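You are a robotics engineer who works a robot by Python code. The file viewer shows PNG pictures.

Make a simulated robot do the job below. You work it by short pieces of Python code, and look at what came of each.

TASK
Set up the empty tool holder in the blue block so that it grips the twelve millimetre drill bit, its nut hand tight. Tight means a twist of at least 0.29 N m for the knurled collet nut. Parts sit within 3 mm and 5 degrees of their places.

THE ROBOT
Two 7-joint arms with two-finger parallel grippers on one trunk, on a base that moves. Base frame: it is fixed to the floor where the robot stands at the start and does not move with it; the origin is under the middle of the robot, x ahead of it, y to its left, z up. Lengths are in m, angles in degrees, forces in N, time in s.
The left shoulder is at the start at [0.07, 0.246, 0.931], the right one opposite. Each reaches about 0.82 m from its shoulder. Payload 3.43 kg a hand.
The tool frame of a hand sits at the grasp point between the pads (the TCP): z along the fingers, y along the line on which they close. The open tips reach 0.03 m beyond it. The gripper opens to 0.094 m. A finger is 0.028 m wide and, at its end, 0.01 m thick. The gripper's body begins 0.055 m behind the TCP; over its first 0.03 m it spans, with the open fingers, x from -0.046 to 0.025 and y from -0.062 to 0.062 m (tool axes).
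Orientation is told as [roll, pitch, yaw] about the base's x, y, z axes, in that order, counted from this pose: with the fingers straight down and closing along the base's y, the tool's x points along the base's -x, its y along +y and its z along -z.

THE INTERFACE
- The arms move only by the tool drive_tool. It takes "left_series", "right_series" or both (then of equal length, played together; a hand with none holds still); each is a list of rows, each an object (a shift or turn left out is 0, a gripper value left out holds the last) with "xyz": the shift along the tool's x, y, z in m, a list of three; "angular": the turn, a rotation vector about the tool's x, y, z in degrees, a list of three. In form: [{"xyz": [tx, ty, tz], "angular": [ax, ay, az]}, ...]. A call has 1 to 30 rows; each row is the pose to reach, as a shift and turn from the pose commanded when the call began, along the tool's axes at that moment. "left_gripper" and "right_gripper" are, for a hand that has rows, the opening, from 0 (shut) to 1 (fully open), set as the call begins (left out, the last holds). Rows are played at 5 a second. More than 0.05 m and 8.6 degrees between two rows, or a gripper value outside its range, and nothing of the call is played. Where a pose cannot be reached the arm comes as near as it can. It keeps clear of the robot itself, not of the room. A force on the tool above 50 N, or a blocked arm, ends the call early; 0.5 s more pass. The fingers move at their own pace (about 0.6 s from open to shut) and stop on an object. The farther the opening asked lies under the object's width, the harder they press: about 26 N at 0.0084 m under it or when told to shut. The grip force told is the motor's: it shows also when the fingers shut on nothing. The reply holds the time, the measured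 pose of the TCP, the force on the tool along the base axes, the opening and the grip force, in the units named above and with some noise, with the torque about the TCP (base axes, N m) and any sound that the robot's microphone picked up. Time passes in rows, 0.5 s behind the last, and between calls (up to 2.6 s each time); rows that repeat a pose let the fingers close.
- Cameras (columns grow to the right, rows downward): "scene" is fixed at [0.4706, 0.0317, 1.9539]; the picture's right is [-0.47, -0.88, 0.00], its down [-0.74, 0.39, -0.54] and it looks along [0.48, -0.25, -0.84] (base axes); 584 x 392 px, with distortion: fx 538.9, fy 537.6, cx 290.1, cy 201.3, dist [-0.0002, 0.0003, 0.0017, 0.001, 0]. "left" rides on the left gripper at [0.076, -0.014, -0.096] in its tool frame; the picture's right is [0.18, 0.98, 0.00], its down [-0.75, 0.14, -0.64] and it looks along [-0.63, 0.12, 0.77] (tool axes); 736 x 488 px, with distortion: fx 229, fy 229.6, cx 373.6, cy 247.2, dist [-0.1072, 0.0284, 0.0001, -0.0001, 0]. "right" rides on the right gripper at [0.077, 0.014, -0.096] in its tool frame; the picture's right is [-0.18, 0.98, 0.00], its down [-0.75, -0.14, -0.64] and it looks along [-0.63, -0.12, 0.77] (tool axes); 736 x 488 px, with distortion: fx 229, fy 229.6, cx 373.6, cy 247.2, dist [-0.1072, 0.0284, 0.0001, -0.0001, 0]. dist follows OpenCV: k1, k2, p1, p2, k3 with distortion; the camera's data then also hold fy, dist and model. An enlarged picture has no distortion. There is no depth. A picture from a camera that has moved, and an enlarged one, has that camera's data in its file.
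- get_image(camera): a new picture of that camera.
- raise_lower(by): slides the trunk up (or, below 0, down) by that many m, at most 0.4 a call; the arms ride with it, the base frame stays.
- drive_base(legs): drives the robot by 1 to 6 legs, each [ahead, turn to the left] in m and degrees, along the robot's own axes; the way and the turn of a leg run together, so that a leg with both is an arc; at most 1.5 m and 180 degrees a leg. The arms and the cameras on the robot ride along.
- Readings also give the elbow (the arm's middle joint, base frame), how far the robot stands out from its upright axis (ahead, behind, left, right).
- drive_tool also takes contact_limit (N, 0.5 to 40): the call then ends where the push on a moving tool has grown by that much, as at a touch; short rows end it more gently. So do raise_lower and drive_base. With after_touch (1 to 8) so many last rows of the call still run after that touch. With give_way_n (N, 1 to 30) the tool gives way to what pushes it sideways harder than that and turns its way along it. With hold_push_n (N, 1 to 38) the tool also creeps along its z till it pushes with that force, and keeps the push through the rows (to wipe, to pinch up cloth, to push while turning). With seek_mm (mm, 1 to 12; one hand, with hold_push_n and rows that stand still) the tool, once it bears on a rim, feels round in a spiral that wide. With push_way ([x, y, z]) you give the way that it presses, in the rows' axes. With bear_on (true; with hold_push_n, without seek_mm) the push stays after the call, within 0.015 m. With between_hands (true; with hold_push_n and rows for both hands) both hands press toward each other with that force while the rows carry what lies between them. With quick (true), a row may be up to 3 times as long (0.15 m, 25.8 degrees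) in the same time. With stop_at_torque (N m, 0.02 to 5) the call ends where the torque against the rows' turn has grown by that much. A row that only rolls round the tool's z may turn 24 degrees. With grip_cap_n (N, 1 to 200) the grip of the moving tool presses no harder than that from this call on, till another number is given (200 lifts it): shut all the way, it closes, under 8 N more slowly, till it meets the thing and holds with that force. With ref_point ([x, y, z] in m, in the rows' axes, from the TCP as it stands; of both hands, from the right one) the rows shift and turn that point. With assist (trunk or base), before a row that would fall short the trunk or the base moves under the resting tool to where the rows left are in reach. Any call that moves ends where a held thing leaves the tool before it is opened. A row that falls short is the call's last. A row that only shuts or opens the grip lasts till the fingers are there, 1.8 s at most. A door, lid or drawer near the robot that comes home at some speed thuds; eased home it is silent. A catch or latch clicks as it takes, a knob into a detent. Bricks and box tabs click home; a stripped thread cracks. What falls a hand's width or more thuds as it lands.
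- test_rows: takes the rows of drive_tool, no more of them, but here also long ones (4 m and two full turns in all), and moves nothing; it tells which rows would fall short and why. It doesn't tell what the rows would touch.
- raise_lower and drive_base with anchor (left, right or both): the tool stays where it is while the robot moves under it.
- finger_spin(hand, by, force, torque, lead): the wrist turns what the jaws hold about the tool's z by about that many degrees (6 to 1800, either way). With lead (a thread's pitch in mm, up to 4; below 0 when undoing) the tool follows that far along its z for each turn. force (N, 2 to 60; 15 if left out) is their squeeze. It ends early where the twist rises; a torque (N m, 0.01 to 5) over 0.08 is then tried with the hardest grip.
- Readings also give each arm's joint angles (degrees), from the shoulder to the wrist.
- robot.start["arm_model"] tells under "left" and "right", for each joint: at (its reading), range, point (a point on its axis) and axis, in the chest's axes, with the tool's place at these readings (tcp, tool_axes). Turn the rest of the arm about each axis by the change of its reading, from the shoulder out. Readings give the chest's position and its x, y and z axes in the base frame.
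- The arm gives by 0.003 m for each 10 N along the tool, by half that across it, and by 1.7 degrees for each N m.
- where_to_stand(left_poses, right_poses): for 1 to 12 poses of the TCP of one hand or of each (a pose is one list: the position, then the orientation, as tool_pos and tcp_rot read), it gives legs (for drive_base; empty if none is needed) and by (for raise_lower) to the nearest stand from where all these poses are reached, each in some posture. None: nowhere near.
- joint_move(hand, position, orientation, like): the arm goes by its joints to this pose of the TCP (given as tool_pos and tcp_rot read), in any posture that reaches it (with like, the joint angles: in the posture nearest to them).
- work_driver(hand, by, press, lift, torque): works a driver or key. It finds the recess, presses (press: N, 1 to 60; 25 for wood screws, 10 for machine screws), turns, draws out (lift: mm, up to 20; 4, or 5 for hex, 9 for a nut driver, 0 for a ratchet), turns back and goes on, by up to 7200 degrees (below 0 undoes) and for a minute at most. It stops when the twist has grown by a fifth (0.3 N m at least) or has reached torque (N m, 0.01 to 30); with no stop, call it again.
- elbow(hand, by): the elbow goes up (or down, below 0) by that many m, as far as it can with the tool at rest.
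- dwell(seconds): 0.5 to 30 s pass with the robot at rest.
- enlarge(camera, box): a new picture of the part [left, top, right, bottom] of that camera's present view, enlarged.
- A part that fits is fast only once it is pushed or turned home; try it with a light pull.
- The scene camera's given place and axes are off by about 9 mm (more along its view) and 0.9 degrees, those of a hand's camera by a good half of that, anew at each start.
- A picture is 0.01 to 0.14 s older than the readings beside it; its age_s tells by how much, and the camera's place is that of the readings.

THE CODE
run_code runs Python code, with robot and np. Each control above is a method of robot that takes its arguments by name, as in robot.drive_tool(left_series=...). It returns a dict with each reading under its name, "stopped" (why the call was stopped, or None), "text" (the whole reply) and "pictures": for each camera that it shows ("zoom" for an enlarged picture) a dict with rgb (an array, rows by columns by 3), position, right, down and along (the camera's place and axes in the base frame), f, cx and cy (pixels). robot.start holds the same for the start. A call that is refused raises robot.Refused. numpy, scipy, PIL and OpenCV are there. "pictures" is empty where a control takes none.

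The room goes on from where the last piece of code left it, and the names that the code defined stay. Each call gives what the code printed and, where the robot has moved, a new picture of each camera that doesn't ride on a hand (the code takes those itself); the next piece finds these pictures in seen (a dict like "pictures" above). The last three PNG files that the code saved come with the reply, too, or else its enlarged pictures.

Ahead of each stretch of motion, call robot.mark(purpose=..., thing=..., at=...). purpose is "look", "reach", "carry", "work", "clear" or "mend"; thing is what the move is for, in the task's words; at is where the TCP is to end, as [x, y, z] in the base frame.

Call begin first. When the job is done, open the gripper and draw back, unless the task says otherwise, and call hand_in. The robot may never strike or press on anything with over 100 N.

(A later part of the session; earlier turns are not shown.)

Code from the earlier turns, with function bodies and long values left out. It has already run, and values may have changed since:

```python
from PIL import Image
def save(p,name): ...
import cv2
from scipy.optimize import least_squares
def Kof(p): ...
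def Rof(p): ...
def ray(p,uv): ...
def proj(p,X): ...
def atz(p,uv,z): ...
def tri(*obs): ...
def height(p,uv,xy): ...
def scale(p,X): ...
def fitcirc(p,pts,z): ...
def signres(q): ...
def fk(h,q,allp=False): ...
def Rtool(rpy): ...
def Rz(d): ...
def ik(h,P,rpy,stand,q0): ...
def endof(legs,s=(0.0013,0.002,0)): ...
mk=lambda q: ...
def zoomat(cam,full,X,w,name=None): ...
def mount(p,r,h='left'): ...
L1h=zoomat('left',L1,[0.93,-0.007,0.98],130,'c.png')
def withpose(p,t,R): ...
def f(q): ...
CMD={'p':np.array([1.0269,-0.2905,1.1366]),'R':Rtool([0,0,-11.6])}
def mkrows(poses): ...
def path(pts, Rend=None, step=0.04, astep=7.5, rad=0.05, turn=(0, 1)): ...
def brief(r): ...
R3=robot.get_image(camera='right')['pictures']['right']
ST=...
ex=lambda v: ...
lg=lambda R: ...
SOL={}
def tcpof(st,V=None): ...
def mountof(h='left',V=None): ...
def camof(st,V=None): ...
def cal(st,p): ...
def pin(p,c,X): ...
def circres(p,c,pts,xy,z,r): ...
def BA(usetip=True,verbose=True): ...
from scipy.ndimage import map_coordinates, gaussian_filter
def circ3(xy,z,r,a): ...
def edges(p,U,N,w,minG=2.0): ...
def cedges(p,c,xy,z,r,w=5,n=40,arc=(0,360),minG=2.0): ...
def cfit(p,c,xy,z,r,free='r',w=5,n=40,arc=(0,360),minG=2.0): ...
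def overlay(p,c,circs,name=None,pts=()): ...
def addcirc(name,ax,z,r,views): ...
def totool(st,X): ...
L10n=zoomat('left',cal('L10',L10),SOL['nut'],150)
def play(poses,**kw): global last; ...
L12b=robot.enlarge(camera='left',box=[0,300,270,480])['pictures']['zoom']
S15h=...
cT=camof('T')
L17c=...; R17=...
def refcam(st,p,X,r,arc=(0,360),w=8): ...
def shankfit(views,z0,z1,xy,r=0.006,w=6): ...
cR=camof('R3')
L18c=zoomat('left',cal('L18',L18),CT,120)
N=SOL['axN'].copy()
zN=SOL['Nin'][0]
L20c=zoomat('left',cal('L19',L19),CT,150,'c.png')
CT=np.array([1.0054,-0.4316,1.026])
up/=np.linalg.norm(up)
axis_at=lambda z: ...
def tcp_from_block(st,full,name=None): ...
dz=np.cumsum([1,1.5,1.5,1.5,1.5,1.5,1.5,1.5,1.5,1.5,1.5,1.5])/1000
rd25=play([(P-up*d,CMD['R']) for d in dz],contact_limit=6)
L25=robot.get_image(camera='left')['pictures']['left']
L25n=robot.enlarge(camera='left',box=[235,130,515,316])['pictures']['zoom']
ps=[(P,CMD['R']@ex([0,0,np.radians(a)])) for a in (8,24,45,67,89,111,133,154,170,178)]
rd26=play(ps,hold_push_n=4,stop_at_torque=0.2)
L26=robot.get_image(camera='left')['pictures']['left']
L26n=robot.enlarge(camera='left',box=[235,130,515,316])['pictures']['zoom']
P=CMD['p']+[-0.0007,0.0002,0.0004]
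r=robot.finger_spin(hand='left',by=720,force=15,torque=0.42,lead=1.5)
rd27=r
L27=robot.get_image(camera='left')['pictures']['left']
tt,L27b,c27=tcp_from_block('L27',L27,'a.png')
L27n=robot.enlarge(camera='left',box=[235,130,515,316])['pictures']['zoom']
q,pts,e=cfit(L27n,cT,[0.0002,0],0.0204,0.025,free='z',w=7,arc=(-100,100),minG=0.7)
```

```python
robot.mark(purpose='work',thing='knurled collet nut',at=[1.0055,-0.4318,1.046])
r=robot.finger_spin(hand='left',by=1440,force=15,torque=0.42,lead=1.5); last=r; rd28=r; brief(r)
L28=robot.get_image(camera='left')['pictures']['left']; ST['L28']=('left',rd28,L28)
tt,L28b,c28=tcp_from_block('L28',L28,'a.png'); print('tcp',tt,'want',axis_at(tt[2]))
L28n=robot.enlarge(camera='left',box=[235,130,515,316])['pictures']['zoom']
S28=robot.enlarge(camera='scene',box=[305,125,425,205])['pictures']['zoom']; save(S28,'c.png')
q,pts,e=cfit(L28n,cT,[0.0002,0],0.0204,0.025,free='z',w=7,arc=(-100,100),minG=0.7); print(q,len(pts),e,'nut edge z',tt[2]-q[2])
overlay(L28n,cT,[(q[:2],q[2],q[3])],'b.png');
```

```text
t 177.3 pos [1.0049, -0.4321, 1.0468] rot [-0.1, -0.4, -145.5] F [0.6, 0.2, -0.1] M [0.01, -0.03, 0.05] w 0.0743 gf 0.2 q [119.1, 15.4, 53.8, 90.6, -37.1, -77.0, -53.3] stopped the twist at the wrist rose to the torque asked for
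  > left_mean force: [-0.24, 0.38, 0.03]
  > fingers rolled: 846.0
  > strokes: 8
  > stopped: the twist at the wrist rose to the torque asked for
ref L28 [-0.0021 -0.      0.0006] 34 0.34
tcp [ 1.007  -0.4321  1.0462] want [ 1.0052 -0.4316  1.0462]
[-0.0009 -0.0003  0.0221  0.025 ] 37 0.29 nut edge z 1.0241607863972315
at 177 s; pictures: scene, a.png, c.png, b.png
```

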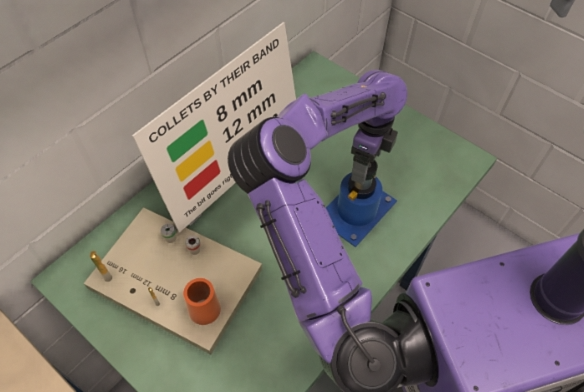

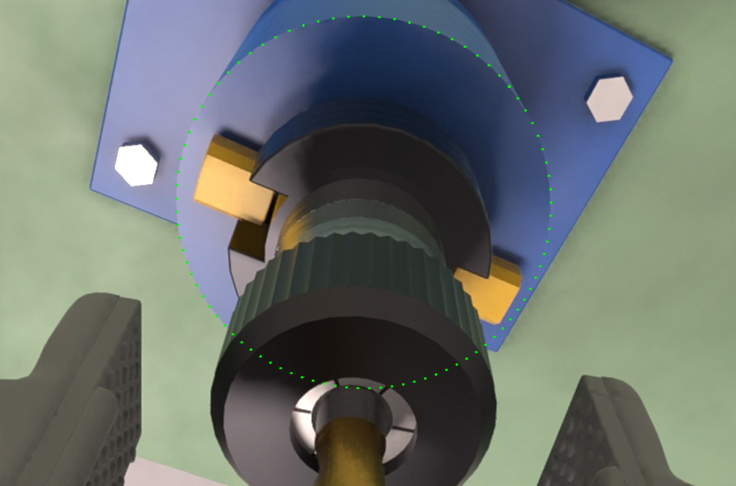

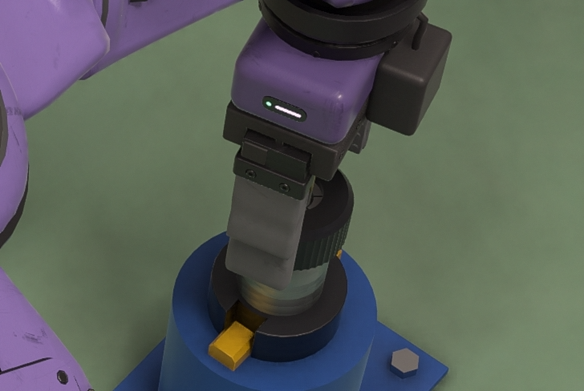

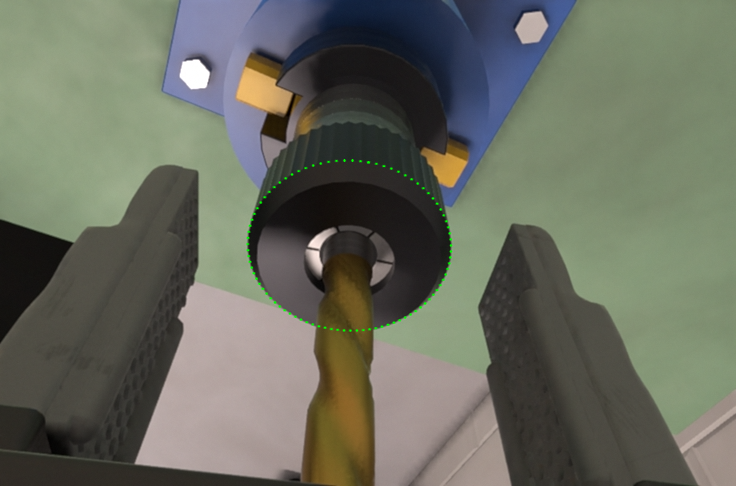

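```python
CMD['p']=np.array([1.0055,-0.4321,1.0465]); CMD['R']=Rtool(last['left_tcp_rot'])
P=CMD['p']+CMD['R']@np.array([-0.0004,-0.0003,-0.032])
robot.mark(purpose='reach',thing='twelve millimetre drill bit',at=list(P))
r=play(path([P],step=0.014),left_gripper=0.62)
za=robot.enlarge(camera='left',box=[295,135,445,235])['pictures']['zoom']; save(za,'a.png')
r=play([(P,CMD['R'])]*3,left_gripper=0.0,grip_cap_n=15)
robot.mark(purpose='work',thing='twelve millimetre drill bit',at=list(P+[0,0,0.002]))
r=play([(P+up*d,CMD['R']) for d in (0.0008,0.0016,0.0022,0.0022,0.0022,0.0022)],contact_limit=9)
zb=robot.enlarge(camera='left',box=[295,135,445,235])['pictures']['zoom']; save(zb,'b.png')
```

```text
t 178.5 pos [1.0051, -0.4296, 1.0776] rot [-0.1, -0.4, -145.5] F [-0.7, -0.8, 0.0] M [0.01, -0.02, -0.02] w 0.0583 gf 0.2 q [122.5, 16.1, 54.7, 90.6, -33.2, -80.5, -53.2] stopped None
  > left joints allow a turn about the tool's z of: [170.0, -190.0]
  cmd [ 1.0052 -0.432   1.0785]
t 181.8 pos [1.0049, -0.4299, 1.0776] rot [0.3, -0.3, -145.5] F [1.3, -0.1, 0.4] M [-0.03, -0.08, -0.02] w 0.0117 gf 11.6 q [122.6, 16.1, 54.6, 90.8, -33.4, -80.1, -53.2] stopped None
  > left_mean force: [0.33, -0.3, 0.2]
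  > left joints allow a turn about the tool's z of: [170.0, -190.0]
  cmd [ 1.0052 -0.432   1.0785]
t 183.1 pos [1.0055, -0.432, 1.0818] rot [0.1, -0.4, -145.4] F [0.7, -0.5, -1.9] M [-0.03, -0.07, 0.01] w 0.0116 gf 15.5 q [122.9, 16.1, 54.6, 90.7, -32.8, -80.5, -53.2] stopped None
  > left_mean force: [1.08, -0.29, -1.21]
  > left joints allow a turn about the tool's z of: [170.0, -190.0]
  cmd [ 1.0052 -0.432   1.0807]
at 183 s; pictures: scene, a.png, b.png
```

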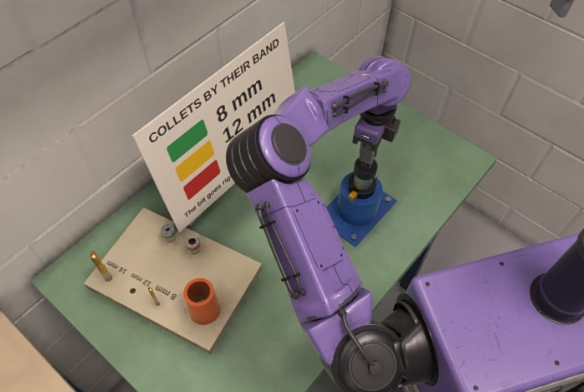

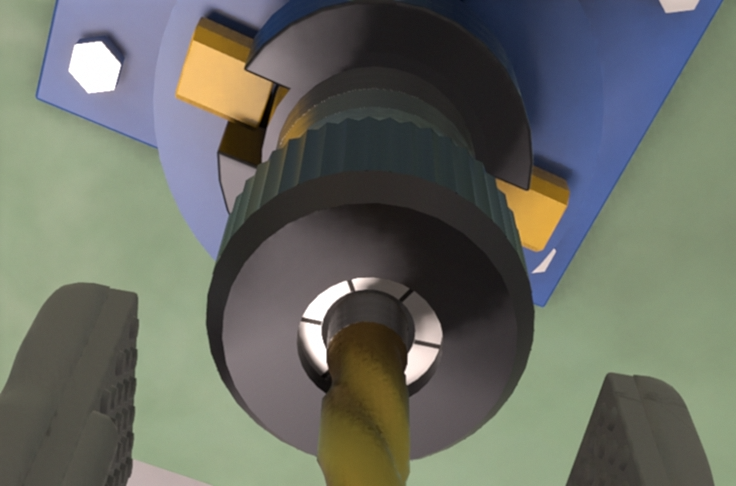

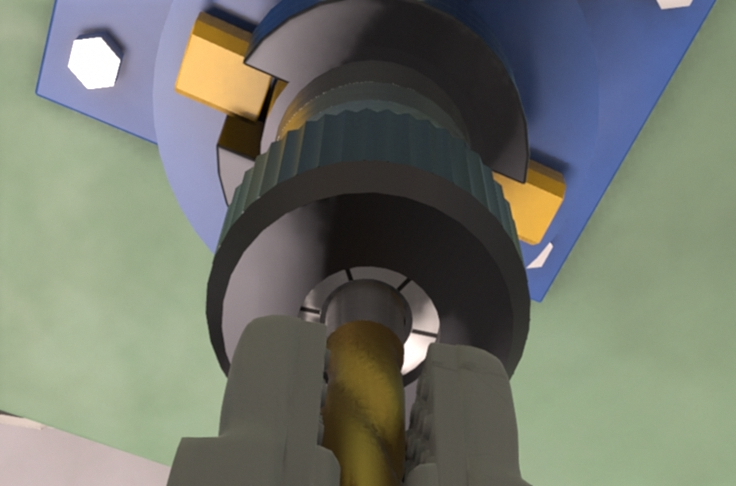

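```python
robot.mark(purpose='mend',thing='twelve millimetre drill bit',at=list(P))
r=play([(P+up*d,CMD['R']) for d in (0.0008,-0.0005,-0.0015,-0.0022,-0.0022,-0.0022)],contact_limit=9)
zc=robot.enlarge(camera='left',box=[295,135,445,235])['pictures']['zoom']; save(zc,'a.png')
```

```text
t 184.5 pos [1.0053, -0.4318, 1.0777] rot [0.1, -0.4, -145.4] F [0.2, -0.3, 2.5] M [0.01, -0.02, 0.02] w 0.0116 gf 15.1 q [122.5, 15.8, 54.5, 90.3, -33.0, -80.3, -53.4] stopped None
  > left_mean force: [0.08, 0.03, 2.04]
  > left joints allow a turn about the tool's z of: [170.0, -190.0]
  cmd [ 1.0052 -0.432   1.0763]
at 185 s; pictures: scene, a.png
```

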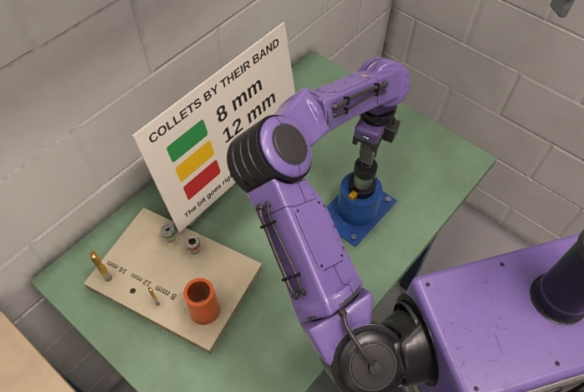

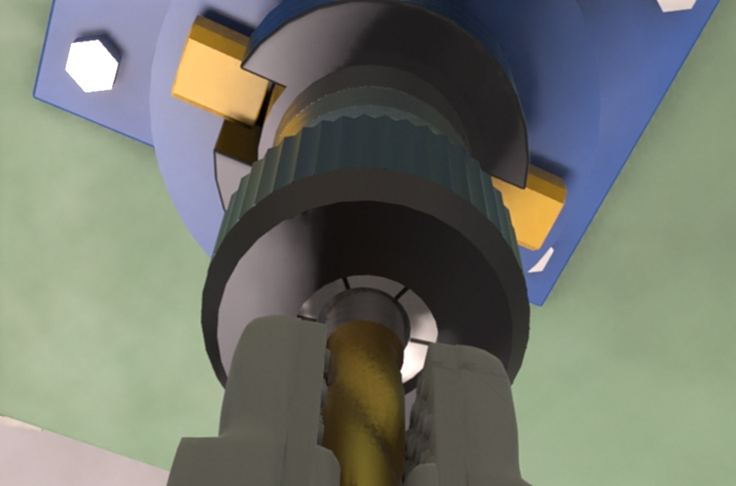

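```python
r=play([(P,CMD['R'])],left_gripper=0.66,grip_cap_n=200)
PN=P-up*0.034
robot.mark(purpose='mend',thing='knurled collet nut',at=list(PN))
if r['left_width']>0.058:
    r=play(path([PN],step=0.014),contact_limit=8)
    if r['stopped'] is None:
        r=play([(PN,CMD['R'])]*3,left_gripper=0.0)
        z0=robot.enlarge(camera='left',box=[265,130,485,276])['pictures']['zoom']; save(z0,'a.png')
        robot.mark(purpose='work',thing='knurled collet nut',at=list(PN))
        r=play([(PN,CMD['R']@ex([0,0,np.radians(a)])) for a in (1,2,3,4,6,8,10,12,14,16,18,20,20,20)],stop_at_torque=0.45)
        z1_=robot.enlarge(camera='left',box=[265,130,485,276])['pictures']['zoom']; save(z1_,'b.png')
```

```text
t 185.5 pos [1.0057, -0.4309, 1.0798] rot [0.0, -0.4, -145.4] F [0.5, 0.6, 0.1] M [-0.01, 0.0, -0.02] w 0.0617 gf 0.0 q [122.7, 15.9, 54.5, 90.5, -32.8, -80.4, -53.3] stopped None
  > left joints allow a turn about the tool's z of: [170.0, -190.0]
  cmd [ 1.0052 -0.432   1.0785]
t 187.4 pos [1.0056, -0.4321, 1.0462] rot [0.0, -0.4, -145.4] F [0.1, -0.2, 0.8] M [0.0, 0.03, 0.02] w 0.0617 gf 0.0 q [119.3, 15.4, 53.6, 90.6, -37.1, -76.8, -53.4] stopped None
  > left joints allow a turn about the tool's z of: [160.0, -190.0]
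  cmd [ 1.0056 -0.4322  1.0445]
t 188.3 pos [1.0055, -0.4323, 1.046] rot [0.0, -0.4, -145.4] F [0.4, 0.1, 0.6] M [0.21, 0.22, -0.03] w 0.0494 gf 25.8 q [119.2, 15.4, 53.6, 90.6, -37.0, -76.8, -53.4] stopped None
  > left_mean force: [-0.05, -0.04, 0.64]
  > left joints allow a turn about the tool's z of: [160.0, -190.0]
  cmd [ 1.0056 -0.4322  1.0445]
t 190.8 pos [1.0057, -0.433, 1.045] rot [0.0, -0.3, -153.7] F [0.3, -0.3, 1.4] M [0.26, 0.21, -0.03] w 0.0491 gf 26.0 q [118.3, 15.9, 54.7, 90.6, -38.0, -77.9, -60.5] stopped stopped in row 8 (left hand): the torque grew by the amount asked; the commanded pose is now the measured one
  > left joints allow a turn about the tool's z of: [160.0, -190.0]
  > stopped in row 8 (left hand): the torque grew by the amount asked; the commanded pose is now the measured one
  cmd [ 1.0056 -0.4322  1.0445]
at 191 s; pictures: scene, a.png, b.png
```

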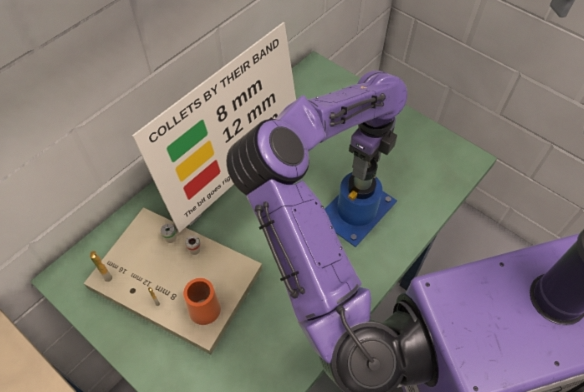

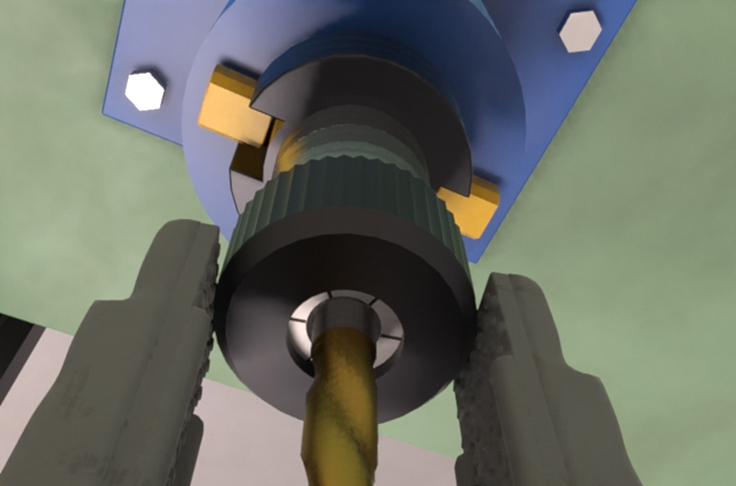

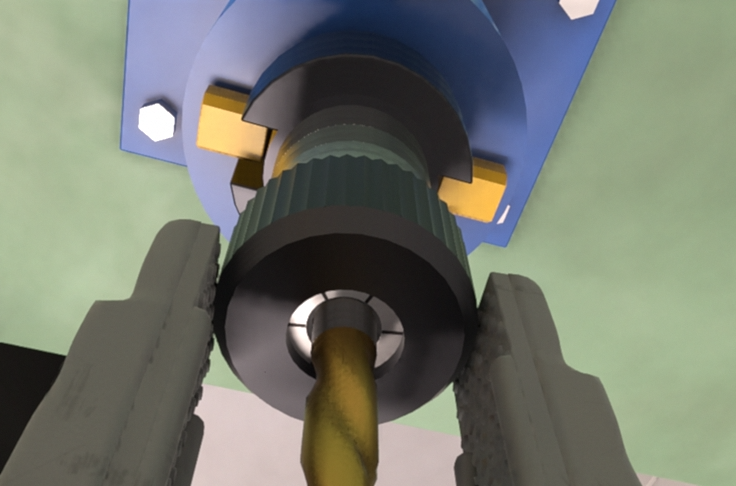

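```python
def knurl(p,xy=None,z=None):
    q,pts,e=cfit(p,cT,[-0.0005,0],0.021,0.025,free='z',w=7,arc=(-100,100),minG=0.7)
    a=np.radians(np.arange(-55,55,0.1)); g=p['rgb'].astype(float).mean(2); pr=0
    for dz in np.linspace(0.003,0.016,14):
        U=pin(p,cT,circ3(q[:2],q[2]+dz,0.0248,a)); pr=pr+map_coordinates(g,[U[:,1],U[:,0]],order=1)/14
    d=(pr-gaussian_filter(pr,50))*np.hanning(len(a)); ns=np.arange(24,70); sp=np.array([np.sum(d*np.exp(-1j*n*a)) for n in ns])
    return q,ns,sp
for p in (L28n,z0,z1_):
    q,ns,sp=knurl(p); i=np.argmax(abs(sp)); print(q,ns[i],[(n,round(-np.degrees(np.angle(sp[n-24]))/n,2)) for n in (36,40,48)])
Image.fromarray(np.vstack([cv2.resize(p['rgb'][130:260,170:530],None,fx=2.5,fy=2.5,interpolation=cv2.INTER_CUBIC) for p in (z0,z1_)])).save('a.png')
```

```text
[-0.0009 -0.0003  0.0221  0.025 ] 45 [(36, np.float64(3.17)), (40, np.float64(1.73)), (48, np.float64(1.78))]
[-0.0008 -0.      0.0199  0.025 ] 45 [(36, np.float64(3.3)), (40, np.float64(1.08)), (48, np.float64(2.81))]
[-0.0008 -0.      0.0202  0.025 ] 45 [(36, np.float64(-1.97)), (40, np.float64(2.68)), (48, np.float64(-3.57))]
at 191 s; pictures: a.png
```

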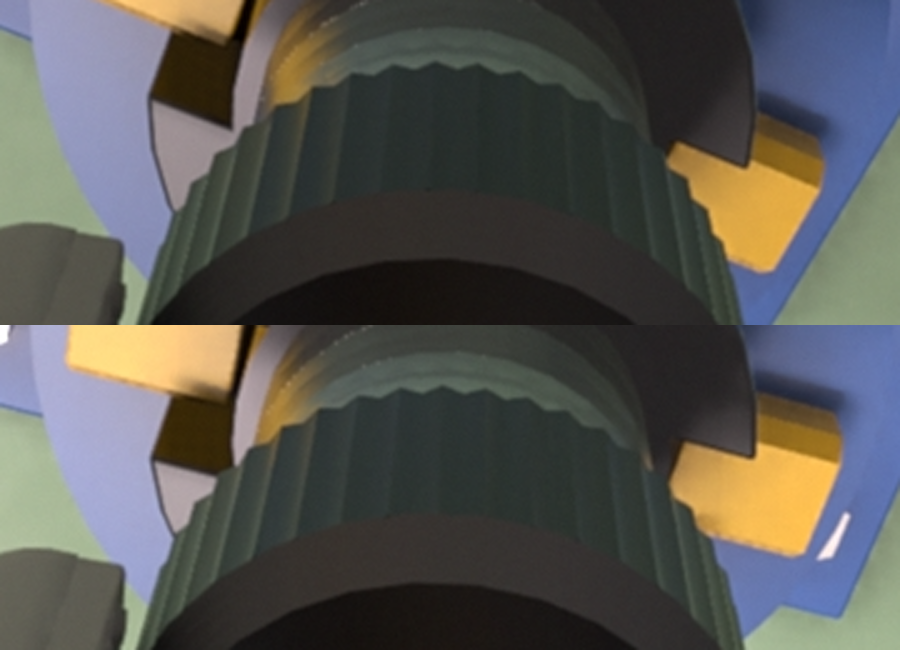

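```python
import matplotlib; 
```

```text
Traceback (most recent call last):
  File "code61", line 2, in <module>
    import matplotlib;
    ^^^^^^^^^^^^^^^^^
ModuleNotFoundError: No module named 'matplotlib'
at 191 s; pictures: none, as the robot has not moved
```

```python
def facets(p,c,xy,z,r,arc,w=6):
    q,pts,e=cfit(p,c,xy,z,r,free='r',w=w,arc=arc,minG=0.4,n=120)
    pts=cedges(p,c,q[:2],q[2],q[3],2.5,400,arc,0.4); X=np.array([atz(withpose(p,*c),u,z) for u in pts])[:,:2]-q[:2]
    a=np.arctan2(X[:,1],X[:,0]); d=np.linalg.norm(X,axis=1)-q[3]; d=np.clip(d-gaussian_filter(d,25),-1.5e-4,1.5e-4)
    ns=np.arange(14,70); sp=np.array([np.mean(d*np.exp(-1j*n*a)) for n in ns]); o=np.argsort(-abs(sp))[:3]
    print(q,len(pts),[(int(ns[i]),round(abs(sp[i])*1e6,1),round(float(-np.degrees(np.angle(sp[i]))/ns[i]),2)) for i in o])
facets(L10n,camof('L10'),N,zN,0.0215,(0,360),10)
for p in (L28n,z0,z1_):
    q,ns,sp=knurl(p); print('knurl phase',-np.degrees(np.angle(sp[45-24]))/45)
    facets(p,cT,q[:2]+[0.0005,0],q[2]-0.0047,0.0215,(-70,70))
```

```text
[1.0105 0.0173 0.899  0.0219] 400 [(32, np.float64(19.8), -3.39), (64, np.float64(4.0), 2.21), (34, np.float64(1.6), 3.12)]
knurl phase -3.849582363433225
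[-0.0007 -0.0003  0.0174  0.022 ] 396 [(32, np.float64(18.9), 4.07), (31, np.float64(15.7), 4.61), (33, np.float64(13.8), 3.3)]
knurl phase -3.914418124415253
[-0.0003 -0.0001  0.0152  0.0219] 400 [(32, np.float64(14.4), 3.57), (33, np.float64(14.0), 3.78), (31, np.float64(12.4), 3.61)]
knurl phase -2.3744550412607692
[-0.0005 -0.0001  0.0155  0.022 ] 397 [(32, np.float64(20.0), -2.5), (33, np.float64(16.5), -2.82), (31, np.float64(13.7), -2.03)]
at 191 s; pictures: none, as the robot has not moved
```

```python
CMD['p']=np.array([1.0056,-0.4325,1.0455]); CMD['R']=Rtool(last['left_tcp_rot']); PN=CMD['p'].copy(); y0=last['left_tcp_rot'][2]
r=play([(PN,CMD['R']@ex([0,0,np.radians(a)])) for a in (1,2,3,4,5,6,7,8,9,10,11,12,12)],stop_at_torque=0.7)
z2_=robot.enlarge(camera='left',box=[265,130,485,276])['pictures']['zoom']; save(z2_,'b.png')
print('hand turned',y0-r['left_tcp_rot'][2])
def slits(p,xy,z):
    a=np.radians(np.arange(-100,100,0.25)); g=p['rgb'].astype(float).mean(2); pr=0
    for rr in np.linspace(0.008,0.0095,6):
        U=pin(p,cT,circ3(xy,z,rr,a)); pr=pr+map_coordinates(g,[U[:,1],U[:,0]],order=1)/6
    from scipy.signal import find_peaks
    i,_=find_peaks(-gaussian_filter(pr,4),prominence=20); return np.degrees(a[i])
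for p in (z0,z1_,z2_):
    q,ns,sp=knurl(p); print('knurl phase',-np.degrees(np.angle(sp[45-24]))/45,'slits',slits(p,q[:2]+[0.0004,0],q[2]-0.0005))
    facets(p,cT,q[:2]+[0.0005,0],q[2]-0.0047,0.0215,(-70,70))
```

```text
t 194.4 pos [1.0064, -0.4319, 1.0458] rot [-0.1, -0.3, -164.3] F [-0.5, 0.4, 0.4] M [0.02, -0.02, 0.5] w 0.0497 gf 26.2 q [116.9, 16.7, 56.5, 90.3, -39.1, -79.6, -70.1] stopped None
  > left joints allow a turn about the tool's z of: [140.0, -210.0]
  cmd [ 1.0056 -0.4325  1.0455]
hand turned 10.600000000000023
knurl phase -3.914418124415253 slits [-87.75 -30.    29.75  91.75]
[-0.0003 -0.0001  0.0152  0.0219] 400 [(32, np.float64(14.4), 3.57), (33, np.float64(14.0), 3.78), (31, np.float64(12.4), 3.61)]
knurl phase -2.3744550412607692 slits [-96.25 -37.75  23.5   85.75]
[-0.0005 -0.0001  0.0155  0.022 ] 397 [(32, np.float64(20.0), -2.5), (33, np.float64(16.5), -2.82), (31, np.float64(13.7), -2.03)]
knurl phase -2.214884858589672 slits [-46.    12.5   73.25]
[ 0.0002 -0.0003  0.0138  0.0216] 400 [(33, np.float64(16.1), 2.04), (32, np.float64(16.0), 1.7), (31, np.float64(12.0), 1.2)]
at 194 s; pictures: scene, b.png
```

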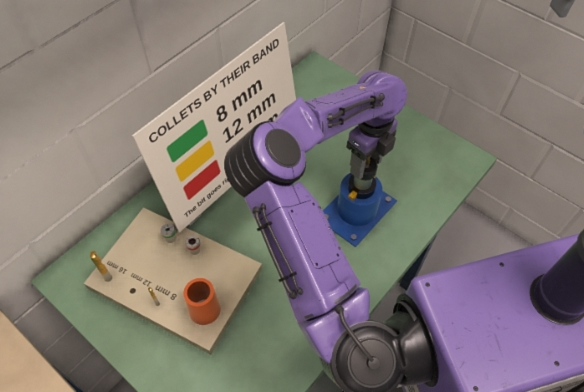

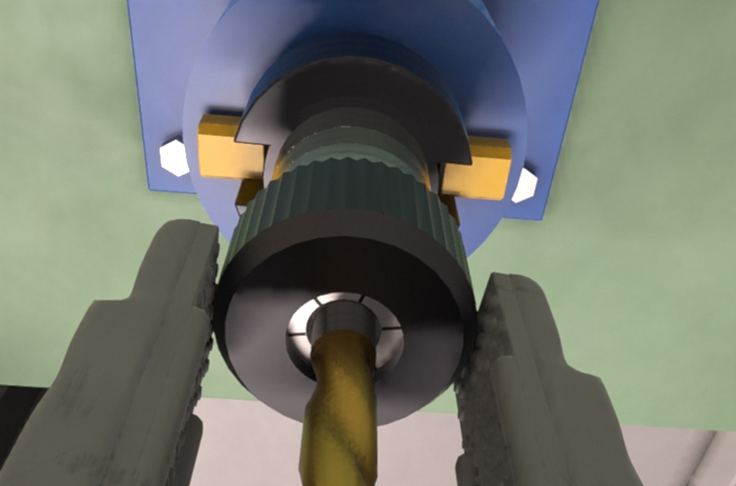

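```python
for n,p in (('before',za),('pulled',zb),('back',zc)):
    q,pts,e=cfit(p,cT,[0,0],0.05,0.022,free='z',w=12,arc=(-95,95),minG=0.5,n=80); q2,pts2,e2=cfit(p,cT,[0,0],0.14,0.0479,free='z',w=10,arc=(-120,120),minG=0.4,n=80); print(n,q,len(pts),e,q2,len(pts2),e2)
cL=refcam('L17',L17c,np.array([1.00565,-0.43165,1.026]),0.0144,arc=(20,290))
def zring(p,c,xy,z,r=0.006,w=5):
    d=c[0][:2]-xy; a0=np.degrees(np.arctan2(d[1],d[0]))
    for ww in (w,2):
        pts=cedges(p,c,xy,z,r,ww,30,(a0-50,a0+50),0.5); s=least_squares(lambda x:circres(p,c,pts,xy,x[0],r),[z],loss='cauchy',x_scale=1e-3); z=s.x[0]
    return round(z,5),len(pts),round(float(np.median(abs(s.fun))),2)
xy=np.array([1.00498,-0.43248])
print('end',zring(L17c,cL,xy,1.0415),zring(R17,cR,xy,1.0415),'gold',zring(L17c,cL,xy,1.097,w=10))
cL=refcam('L19',L20c,CT,0.0144,arc=(40,270)); print('gold seated',zring(L20c,cL,CT[:2],1.0315,w=8))
Image.fromarray(np.hstack([cv2.resize(L18c['rgb'][190:310,310:430],None,fx=4,fy=4,interpolation=cv2.INTER_CUBIC),cv2.resize(R17['rgb'][225:305,315:395],None,fx=6,fy=6,interpolation=cv2.INTER_CUBIC)])).save('a.png')
```

```text
before [-0.0013  0.001   0.0486  0.022 ] 79 0.28 [-0.0004  0.0015  0.1392  0.0479] 40 0.39
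pulled [-0.0009  0.0006  0.0512  0.022 ] 78 0.28 [-0.0002  0.0009  0.142   0.0479] 35 0.25
back [-0.001   0.0002  0.0484  0.022 ] 78 0.32 [-0.0003  0.0007  0.1393  0.0479] 36 0.26
ref L17 [ 0.0004 -0.001   0.0013] 57 0.17
end (np.float64(1.04176), 30, 0.04) (np.float64(1.04209), 30, 0.0) gold (np.float64(1.10008), 30, 0.18)
ref L19 [-0.0013  0.0004  0.0016] 19 0.69
gold seated (np.float64(1.02956), 14, 0.84)
at 194 s; pictures: a.png
```

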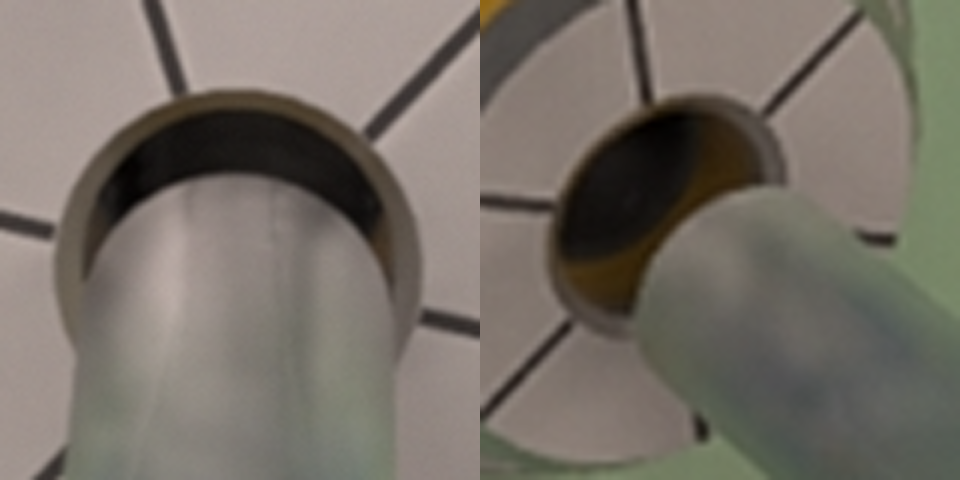

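```python
Rk=CMD['R']@ex([0,0,np.radians(-1.2)])
robot.mark(purpose='reach',thing='twelve millimetre drill bit',at=[1.006,-0.432,1.076])
r=play([(PN,Rk)],left_gripper=0.62)
P=PN+[0.0002,0,0.030]
r=play(path([P],step=0.014))
def gap(name=None):
    p=robot.enlarge(camera='left',box=[295,135,445,235])['pictures']['zoom']
    q,pts,e=cfit(p,cT,[-0.0005,0],0.047,0.022,free='z',w=14,arc=(-95,95),minG=0.5,n=80); print('nut top in tool',q,len(pts),e)
    if name: overlay(p,cT,[(q[:2],q[2],q[3])],name)
    return q,p
q,pa=gap()
P=P+CMD['R']@np.array([0,0.6*q[1],0])
r=play([(P,CMD['R'])]*3,left_gripper=0.0); q0,pa=gap('a.png')
robot.mark(purpose='work',thing='twelve millimetre drill bit',at=list(P+[0,0,0.001]))
r=play([(P+[0,0,d],CMD['R']) for d in (0.0005,0.001,0.001,0.001,0.001)]); q1,pb=gap('b.png')
```

```text
t 195.1 pos [1.0066, -0.432, 1.0456] rot [0.0, -0.4, -164.0] F [-0.1, 0.1, 0.3] M [-0.02, 0.02, 0.02] w 0.0586 gf 0.0 q [116.9, 16.7, 56.3, 90.3, -39.1, -79.5, -69.8] stopped None
  > left joints allow a turn about the tool's z of: [150.0, -200.0]
  cmd [ 1.0056 -0.4325  1.0455]
t 196.2 pos [1.0061, -0.4336, 1.0754] rot [0.0, -0.4, -164.0] F [0.4, -0.5, -0.1] M [0.0, -0.01, 0.03] w 0.0586 gf 0.0 q [120.1, 16.9, 57.3, 90.1, -35.1, -82.8, -69.6] stopped None
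  > left joints allow a turn about the tool's z of: [150.0, -200.0]
  cmd [ 1.0058 -0.4325  1.0755]
nut top in tool [-0.0001 -0.0009  0.0458  0.022 ] 78 0.26
t 197.4 pos [1.0048, -0.4328, 1.0754] rot [-0.1, -0.4, -164.0] F [0.0, 0.1, -0.1] M [0.05, 0.01, -0.01] w 0.011 gf 26.0 q [120.1, 16.9, 57.2, 90.1, -35.0, -82.9, -69.6] stopped None
  > left_mean force: [-0.65, 0.67, 0.49]
  > left joints allow a turn about the tool's z of: [150.0, -200.0]
  cmd [ 1.0057 -0.432   1.0755]
nut top in tool [-0.0002 -0.0001  0.0457  0.022 ] 78 0.32
t 198.5 pos [1.0049, -0.4327, 1.0759] rot [-0.1, -0.4, -164.0] F [-1.0, 0.9, -1.3] M [0.06, 0.04, 0.0] w 0.011 gf 25.7 q [120.2, 17.0, 57.2, 90.2, -34.9, -82.9, -69.7] stopped None
  > left_mean force: [-0.79, 0.55, -0.35]
  > left joints allow a turn about the tool's z of: [150.0, -200.0]
  cmd [ 1.0057 -0.432   1.0765]
nut top in tool [-0.0002 -0.      0.0462  0.022 ] 79 0.32
at 199 s; pictures: scene, a.png, b.png
```

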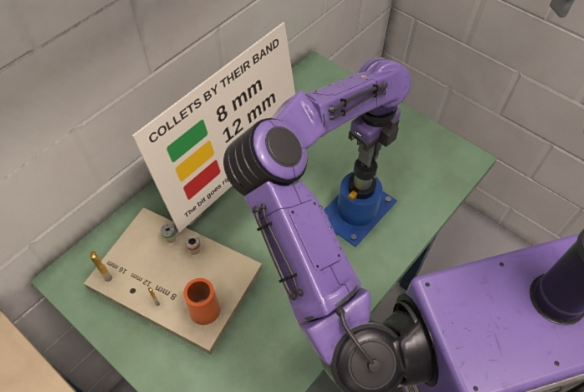

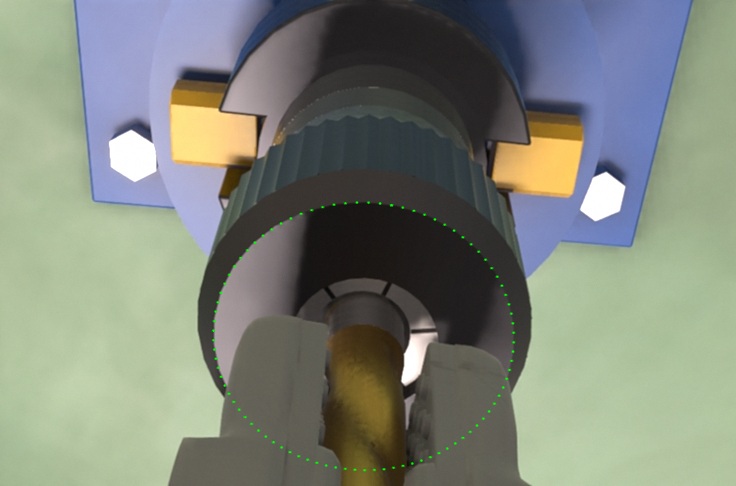

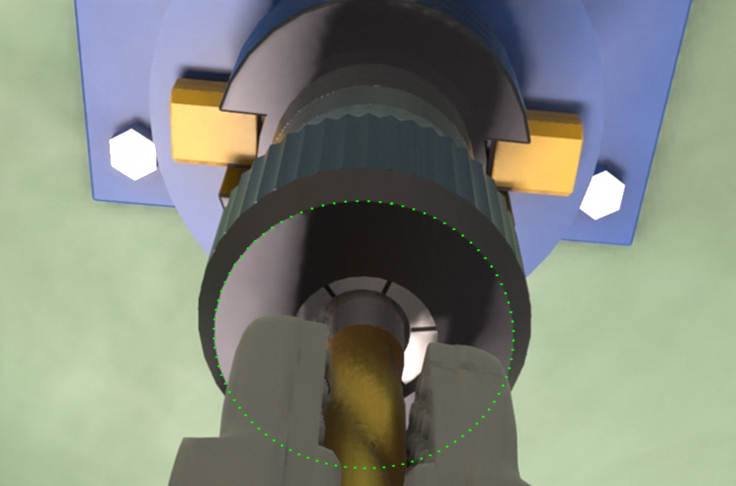

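```python
robot.mark(purpose='mend',thing='twelve millimetre drill bit',at=list(P))
r=play([(P+[0,0,d],CMD['R']) for d in (-0.0005,-0.002,-0.0035,-0.005,-0.006,-0.0065,-0.0065,-0.0065,-0.0065)],contact_limit=28); q2,pc=gap('a.png')
def gold(p):
    z=0.04
    for ww in (14,2):
        pts=cedges(p,cT,[-0.0002,0],z,0.006,ww,30,(-40,40),1.0); s=least_squares(lambda x:circres(p,cT,pts,[-0.0002,0],x[0],0.006),[z],loss='cauchy',x_scale=1e-3); z=s.x[0]
    return round(z,5),len(pts)
print([gold(p) for p in (pa,pb,pc)])
```

```text
t 200.5 pos [1.0043, -0.4325, 1.0753] rot [-0.1, -0.2, -164.1] F [0.0, -0.1, 12.6] M [0.09, 0.05, 0.01] w 0.011 gf 26.1 q [119.4, 17.4, 58.1, 90.2, -36.0, -83.3, -69.1] stopped None
  > left_mean force: [-0.92, 0.91, 12.76]
  > left joints allow a turn about the tool's z of: [150.0, -200.0]
  cmd [ 1.0057 -0.432   1.069 ]
nut top in tool [-0.      0.0002  0.0457  0.022 ] 80 0.27
[(np.float64(0.04162), 30), (np.float64(0.04162), 30), (np.float64(0.04161), 30)]
at 201 s; pictures: scene, a.png
```

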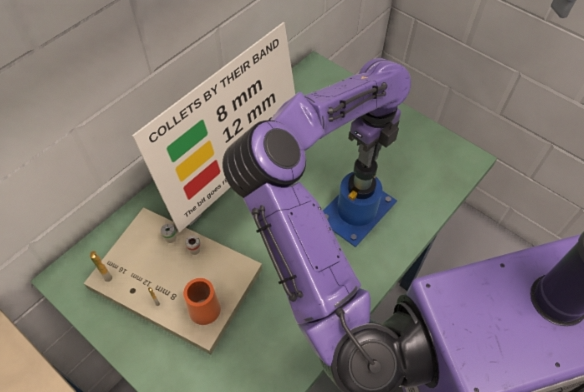

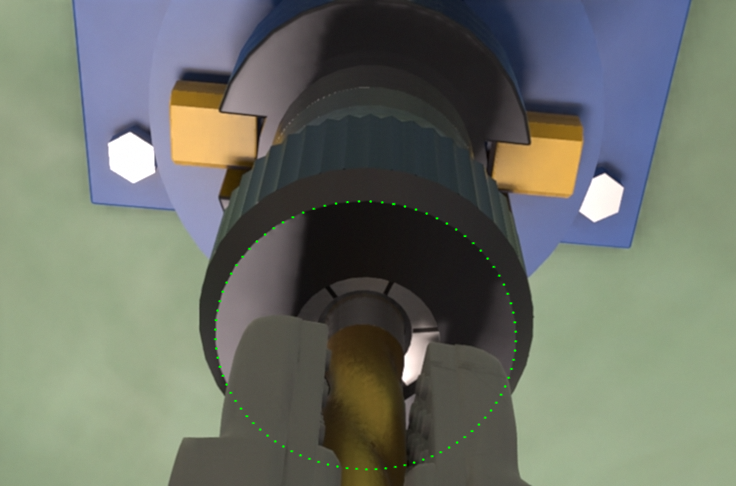

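```python
r=play([(P+[0,0,d],CMD['R']) for d in (-0.008,-0.0095,-0.0108,-0.0115,-0.0115,-0.0115)],contact_limit=20); q3,pd=gap('a.png'); print(gold(pd))
```

```text
t 201.9 pos [1.0052, -0.4305, 1.0759] rot [0.0, 0.0, -163.9] F [0.3, 1.1, 21.9] M [0.11, 0.06, 0.03] w 0.011 gf 25.5 q [119.4, 17.4, 58.0, 90.2, -36.2, -83.1, -69.1] stopped None
  > left_mean force: [0.19, 1.22, 22.15]
  > left joints allow a turn about the tool's z of: [150.0, -200.0]
  cmd [ 1.0057 -0.432   1.064 ]
nut top in tool [0.0001 0.0002 0.0457 0.022 ] 80 0.26
(np.float64(0.04159), 30)
at 202 s; pictures: scene, a.png
```

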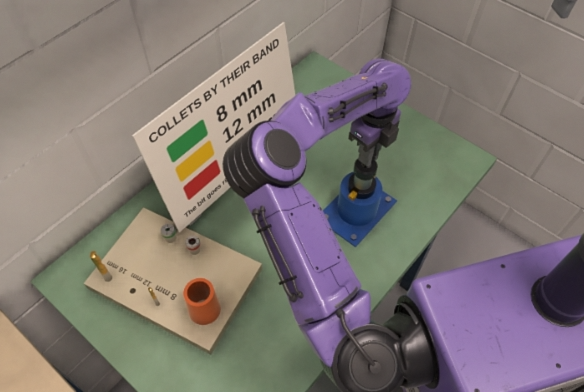

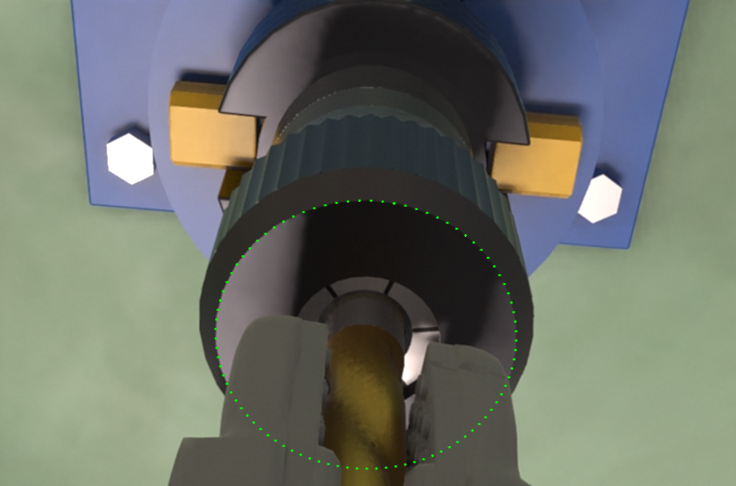

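```python
robot.mark(purpose='work',thing='twelve millimetre drill bit',at=list(P+[0,0,0.001]))
r=play([(P+[0,0,d],CMD['R']) for d in (-0.006,-0.002,0.0,0.0012,0.0012,0.0012,0.0012)]); q4,pe=gap('a.png'); print(gold(pe))
```

```text
t 203.4 pos [1.0059, -0.4322, 1.0775] rot [-0.1, -0.3, -164.1] F [-1.6, -0.1, -0.5] M [-0.01, 0.02, 0.01] w 0.011 gf 26.3 q [119.7, 17.3, 57.9, 90.2, -35.4, -83.5, -69.2] stopped None
  > left_mean force: [-0.32, -0.03, -1.0]
  > left joints allow a turn about the tool's z of: [150.0, -200.0]
  cmd [ 1.0057 -0.432   1.0767]
nut top in tool [-0.0002 -0.      0.0465  0.022 ] 80 0.3
(np.float64(0.04163), 30)
at 203 s; pictures: scene, a.png
```

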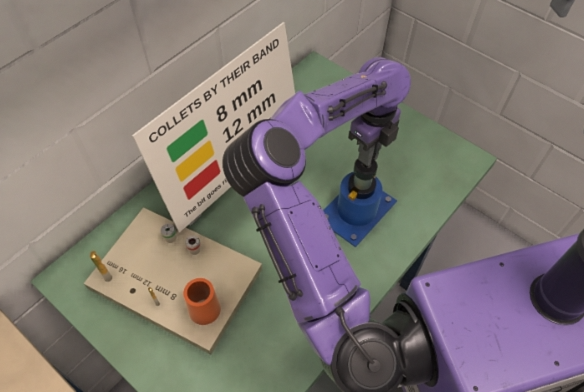

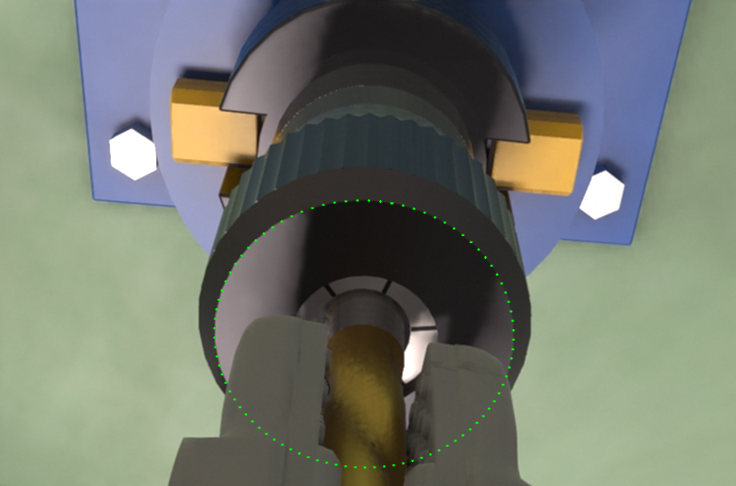

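```python
Scup=robot.enlarge(camera='scene',box=[152,268,250,334])['pictures']['zoom']
Rcup=zoomat('right',R3,[0.928,-0.004,0.95],120)
Hc=SOL['axH']
for zz in (0.964,0.967,0.970):
    a,pa_,e=cfit(Scup,camof('S'),Hc,zz,0.0345,w=7); b,pb_,e2=cfit(Scup,camof('S'),Hc,zz,0.0236,w=7); print(zz,a,len(pa_),e,b,len(pb_),e2)
print(Hc)
# flange corner in the cup, seen from the side
print('flange in cup',height(cal('L1',L1h),(459,170),SOL['sC']),height(cal('L1',L1h),(314,191),SOL['sC']))
pS=cal('S',S15h)
overlay(Scup,camof('S'),[(Hc,0.967,0.0345),(Hc,0.967,0.0236)],'a.png')
Sg=robot.enlarge(camera='scene',box=[338,178,386,210])['pictures']['zoom']; save(Sg,'b.png')
Image.fromarray(cv2.resize(L12b['rgb'],None,fx=1.3,fy=1.3,interpolation=cv2.INTER_CUBIC)).save('c.png')
```

```text
0.964 [ 0.9257 -0.0048  0.964   0.034 ] 5 0.39 [ 0.9292 -0.0044  0.964   0.0229] 40 0.12
0.967 [ 0.9281 -0.0048  0.967   0.0338] 2 0.0 [ 0.9278 -0.0043  0.967   0.0228] 40 0.12
0.97 [ 0.9258 -0.0031  0.97    0.0342] 1 0.0 [ 0.9265 -0.0042  0.97    0.0227] 40 0.12
[ 0.9281 -0.0045]
flange in cup (array([ 0.9276, -0.0355,  0.988 ]), np.float64(4.433839476128725e-05)) (array([ 0.9278, -0.0354,  0.9663]), np.float64(0.00025540039515210887))
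at 203 s; pictures: a.png, b.png, c.png
```

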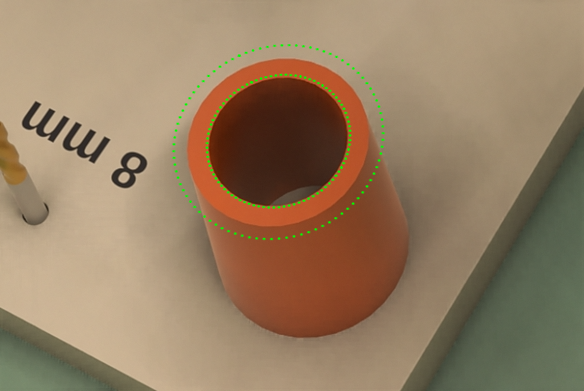

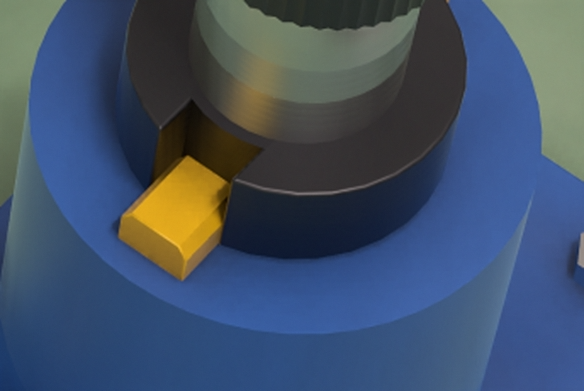

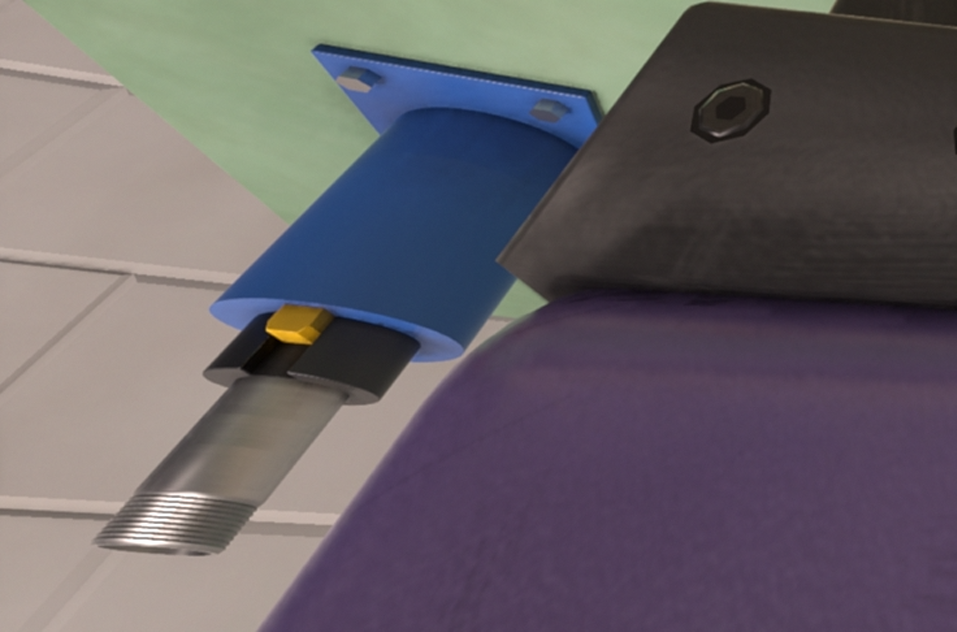

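```python
robot.mark(purpose='mend',thing='twelve millimetre drill bit',at=list(P))
r=play([(P+[0,0,d],CMD['R']) for d in (-0.0005,-0.0015)]); q5,pf=gap()
PN=np.array([1.0056,-0.4323,1.0448])
robot.mark(purpose='mend',thing='knurled collet nut',at=list(PN))
r=play([(P-[0,0,0.0015],CMD['R'])],left_gripper=0.64)
if r['left_width']>0.057:
    r=play(path([PN],step=0.014),contact_limit=8)
    if r['stopped'] is None:
        r=play([(PN,CMD['R'])]*2,left_gripper=0.0)
        y0=r['left_tcp_rot'][2]
        w0=robot.enlarge(camera='left',box=[265,130,485,276])['pictures']['zoom']
        r=play([(PN,CMD['R']@ex([0,0,np.radians(-a)])) for a in (2,6,13,23,35,47,56,60)],stop_at_torque=0.9)
        w1=robot.enlarge(camera='left',box=[265,130,485,276])['pictures']['zoom']; save(w1,'a.png')
        for p in (w0,w1):
            q,ns,sp=knurl(p); print('knurl phase',-np.degrees(np.angle(sp[45-24]))/45)
            facets(p,cT,q[:2]+[0.0005,0],q[2]-0.0047,0.0218,(-70,70))
```

```text
t 204.0 pos [1.0046, -0.4323, 1.0754] rot [-0.1, -0.3, -164.1] F [-0.5, -0.2, 1.7] M [0.04, 0.05, 0.01] w 0.011 gf 25.5 q [119.6, 17.3, 57.9, 90.2, -35.5, -83.4, -69.2] stopped None
  > left joints allow a turn about the tool's z of: [150.0, -200.0]
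  cmd [ 1.0057 -0.432   1.074 ]
nut top in tool [-0.0002 -0.      0.0456  0.022 ] 79 0.29
t 204.8 pos [1.0053, -0.4331, 1.0748] rot [-0.2, -0.3, -164.2] F [-0.9, 0.3, 0.2] M [-0.02, 0.0, 0.01] w 0.0605 gf 0.0 q [119.5, 17.2, 57.8, 90.1, -35.7, -83.2, -69.3] stopped None
  > left_mean force: [-0.16, -0.25, 0.44]
  > left joints allow a turn about the tool's z of: [150.0, -200.0]
  cmd [ 1.0057 -0.432   1.074 ]
t 206.6 pos [1.0056, -0.4337, 1.0444] rot [-0.2, -0.3, -164.1] F [-0.4, 0.2, 0.4] M [0.01, 0.01, 0.0] w 0.0605 gf 0.1 q [117.0, 16.5, 56.2, 90.4, -39.0, -79.3, -69.9] stopped None
  > left joints allow a turn about the tool's z of: [150.0, -200.0]
  cmd [ 1.0056 -0.4323  1.0448]
t 207.4 pos [1.0056, -0.4332, 1.0444] rot [-0.2, -0.2, -164.0] F [-0.3, 0.2, -0.5] M [0.01, -0.08, 0.03] w 0.0497 gf 26.3 q [117.1, 16.5, 56.1, 90.5, -39.2, -79.2, -69.8] stopped None
  > left_mean force: [-0.29, 0.45, 0.4]
  > left joints allow a turn about the tool's z of: [150.0, -200.0]
  cmd [ 1.0056 -0.4323  1.0448]
t 210.0 pos [1.006, -0.4336, 1.0445] rot [0.1, -0.3, -104.1] F [1.2, -3.2, 1.2] M [-0.02, -0.03, -0.02] w 0.0495 gf 25.5 q [125.9, 9.9, 44.7, 90.9, -29.2, -69.1, -19.4] stopped None
  > left joints allow a turn about the tool's z of: [210.0, -140.0]
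  cmd [ 1.0056 -0.4323  1.0448]
knurl phase -1.7701683801349974
[-0.     -0.0002  0.014   0.0219] 399 [(33, np.float64(19.9), 2.24), (32, np.float64(19.1), 2.25), (34, np.float64(11.2), 1.87)]
knurl phase -2.0723397625461657
[-0.0003 -0.0001  0.0143  0.0219] 388 [(33, np.float64(18.1), -1.64), (32, np.float64(17.6), -1.62), (34, np.float64(11.5), -1.69)]
at 210 s; pictures: scene, a.png
```

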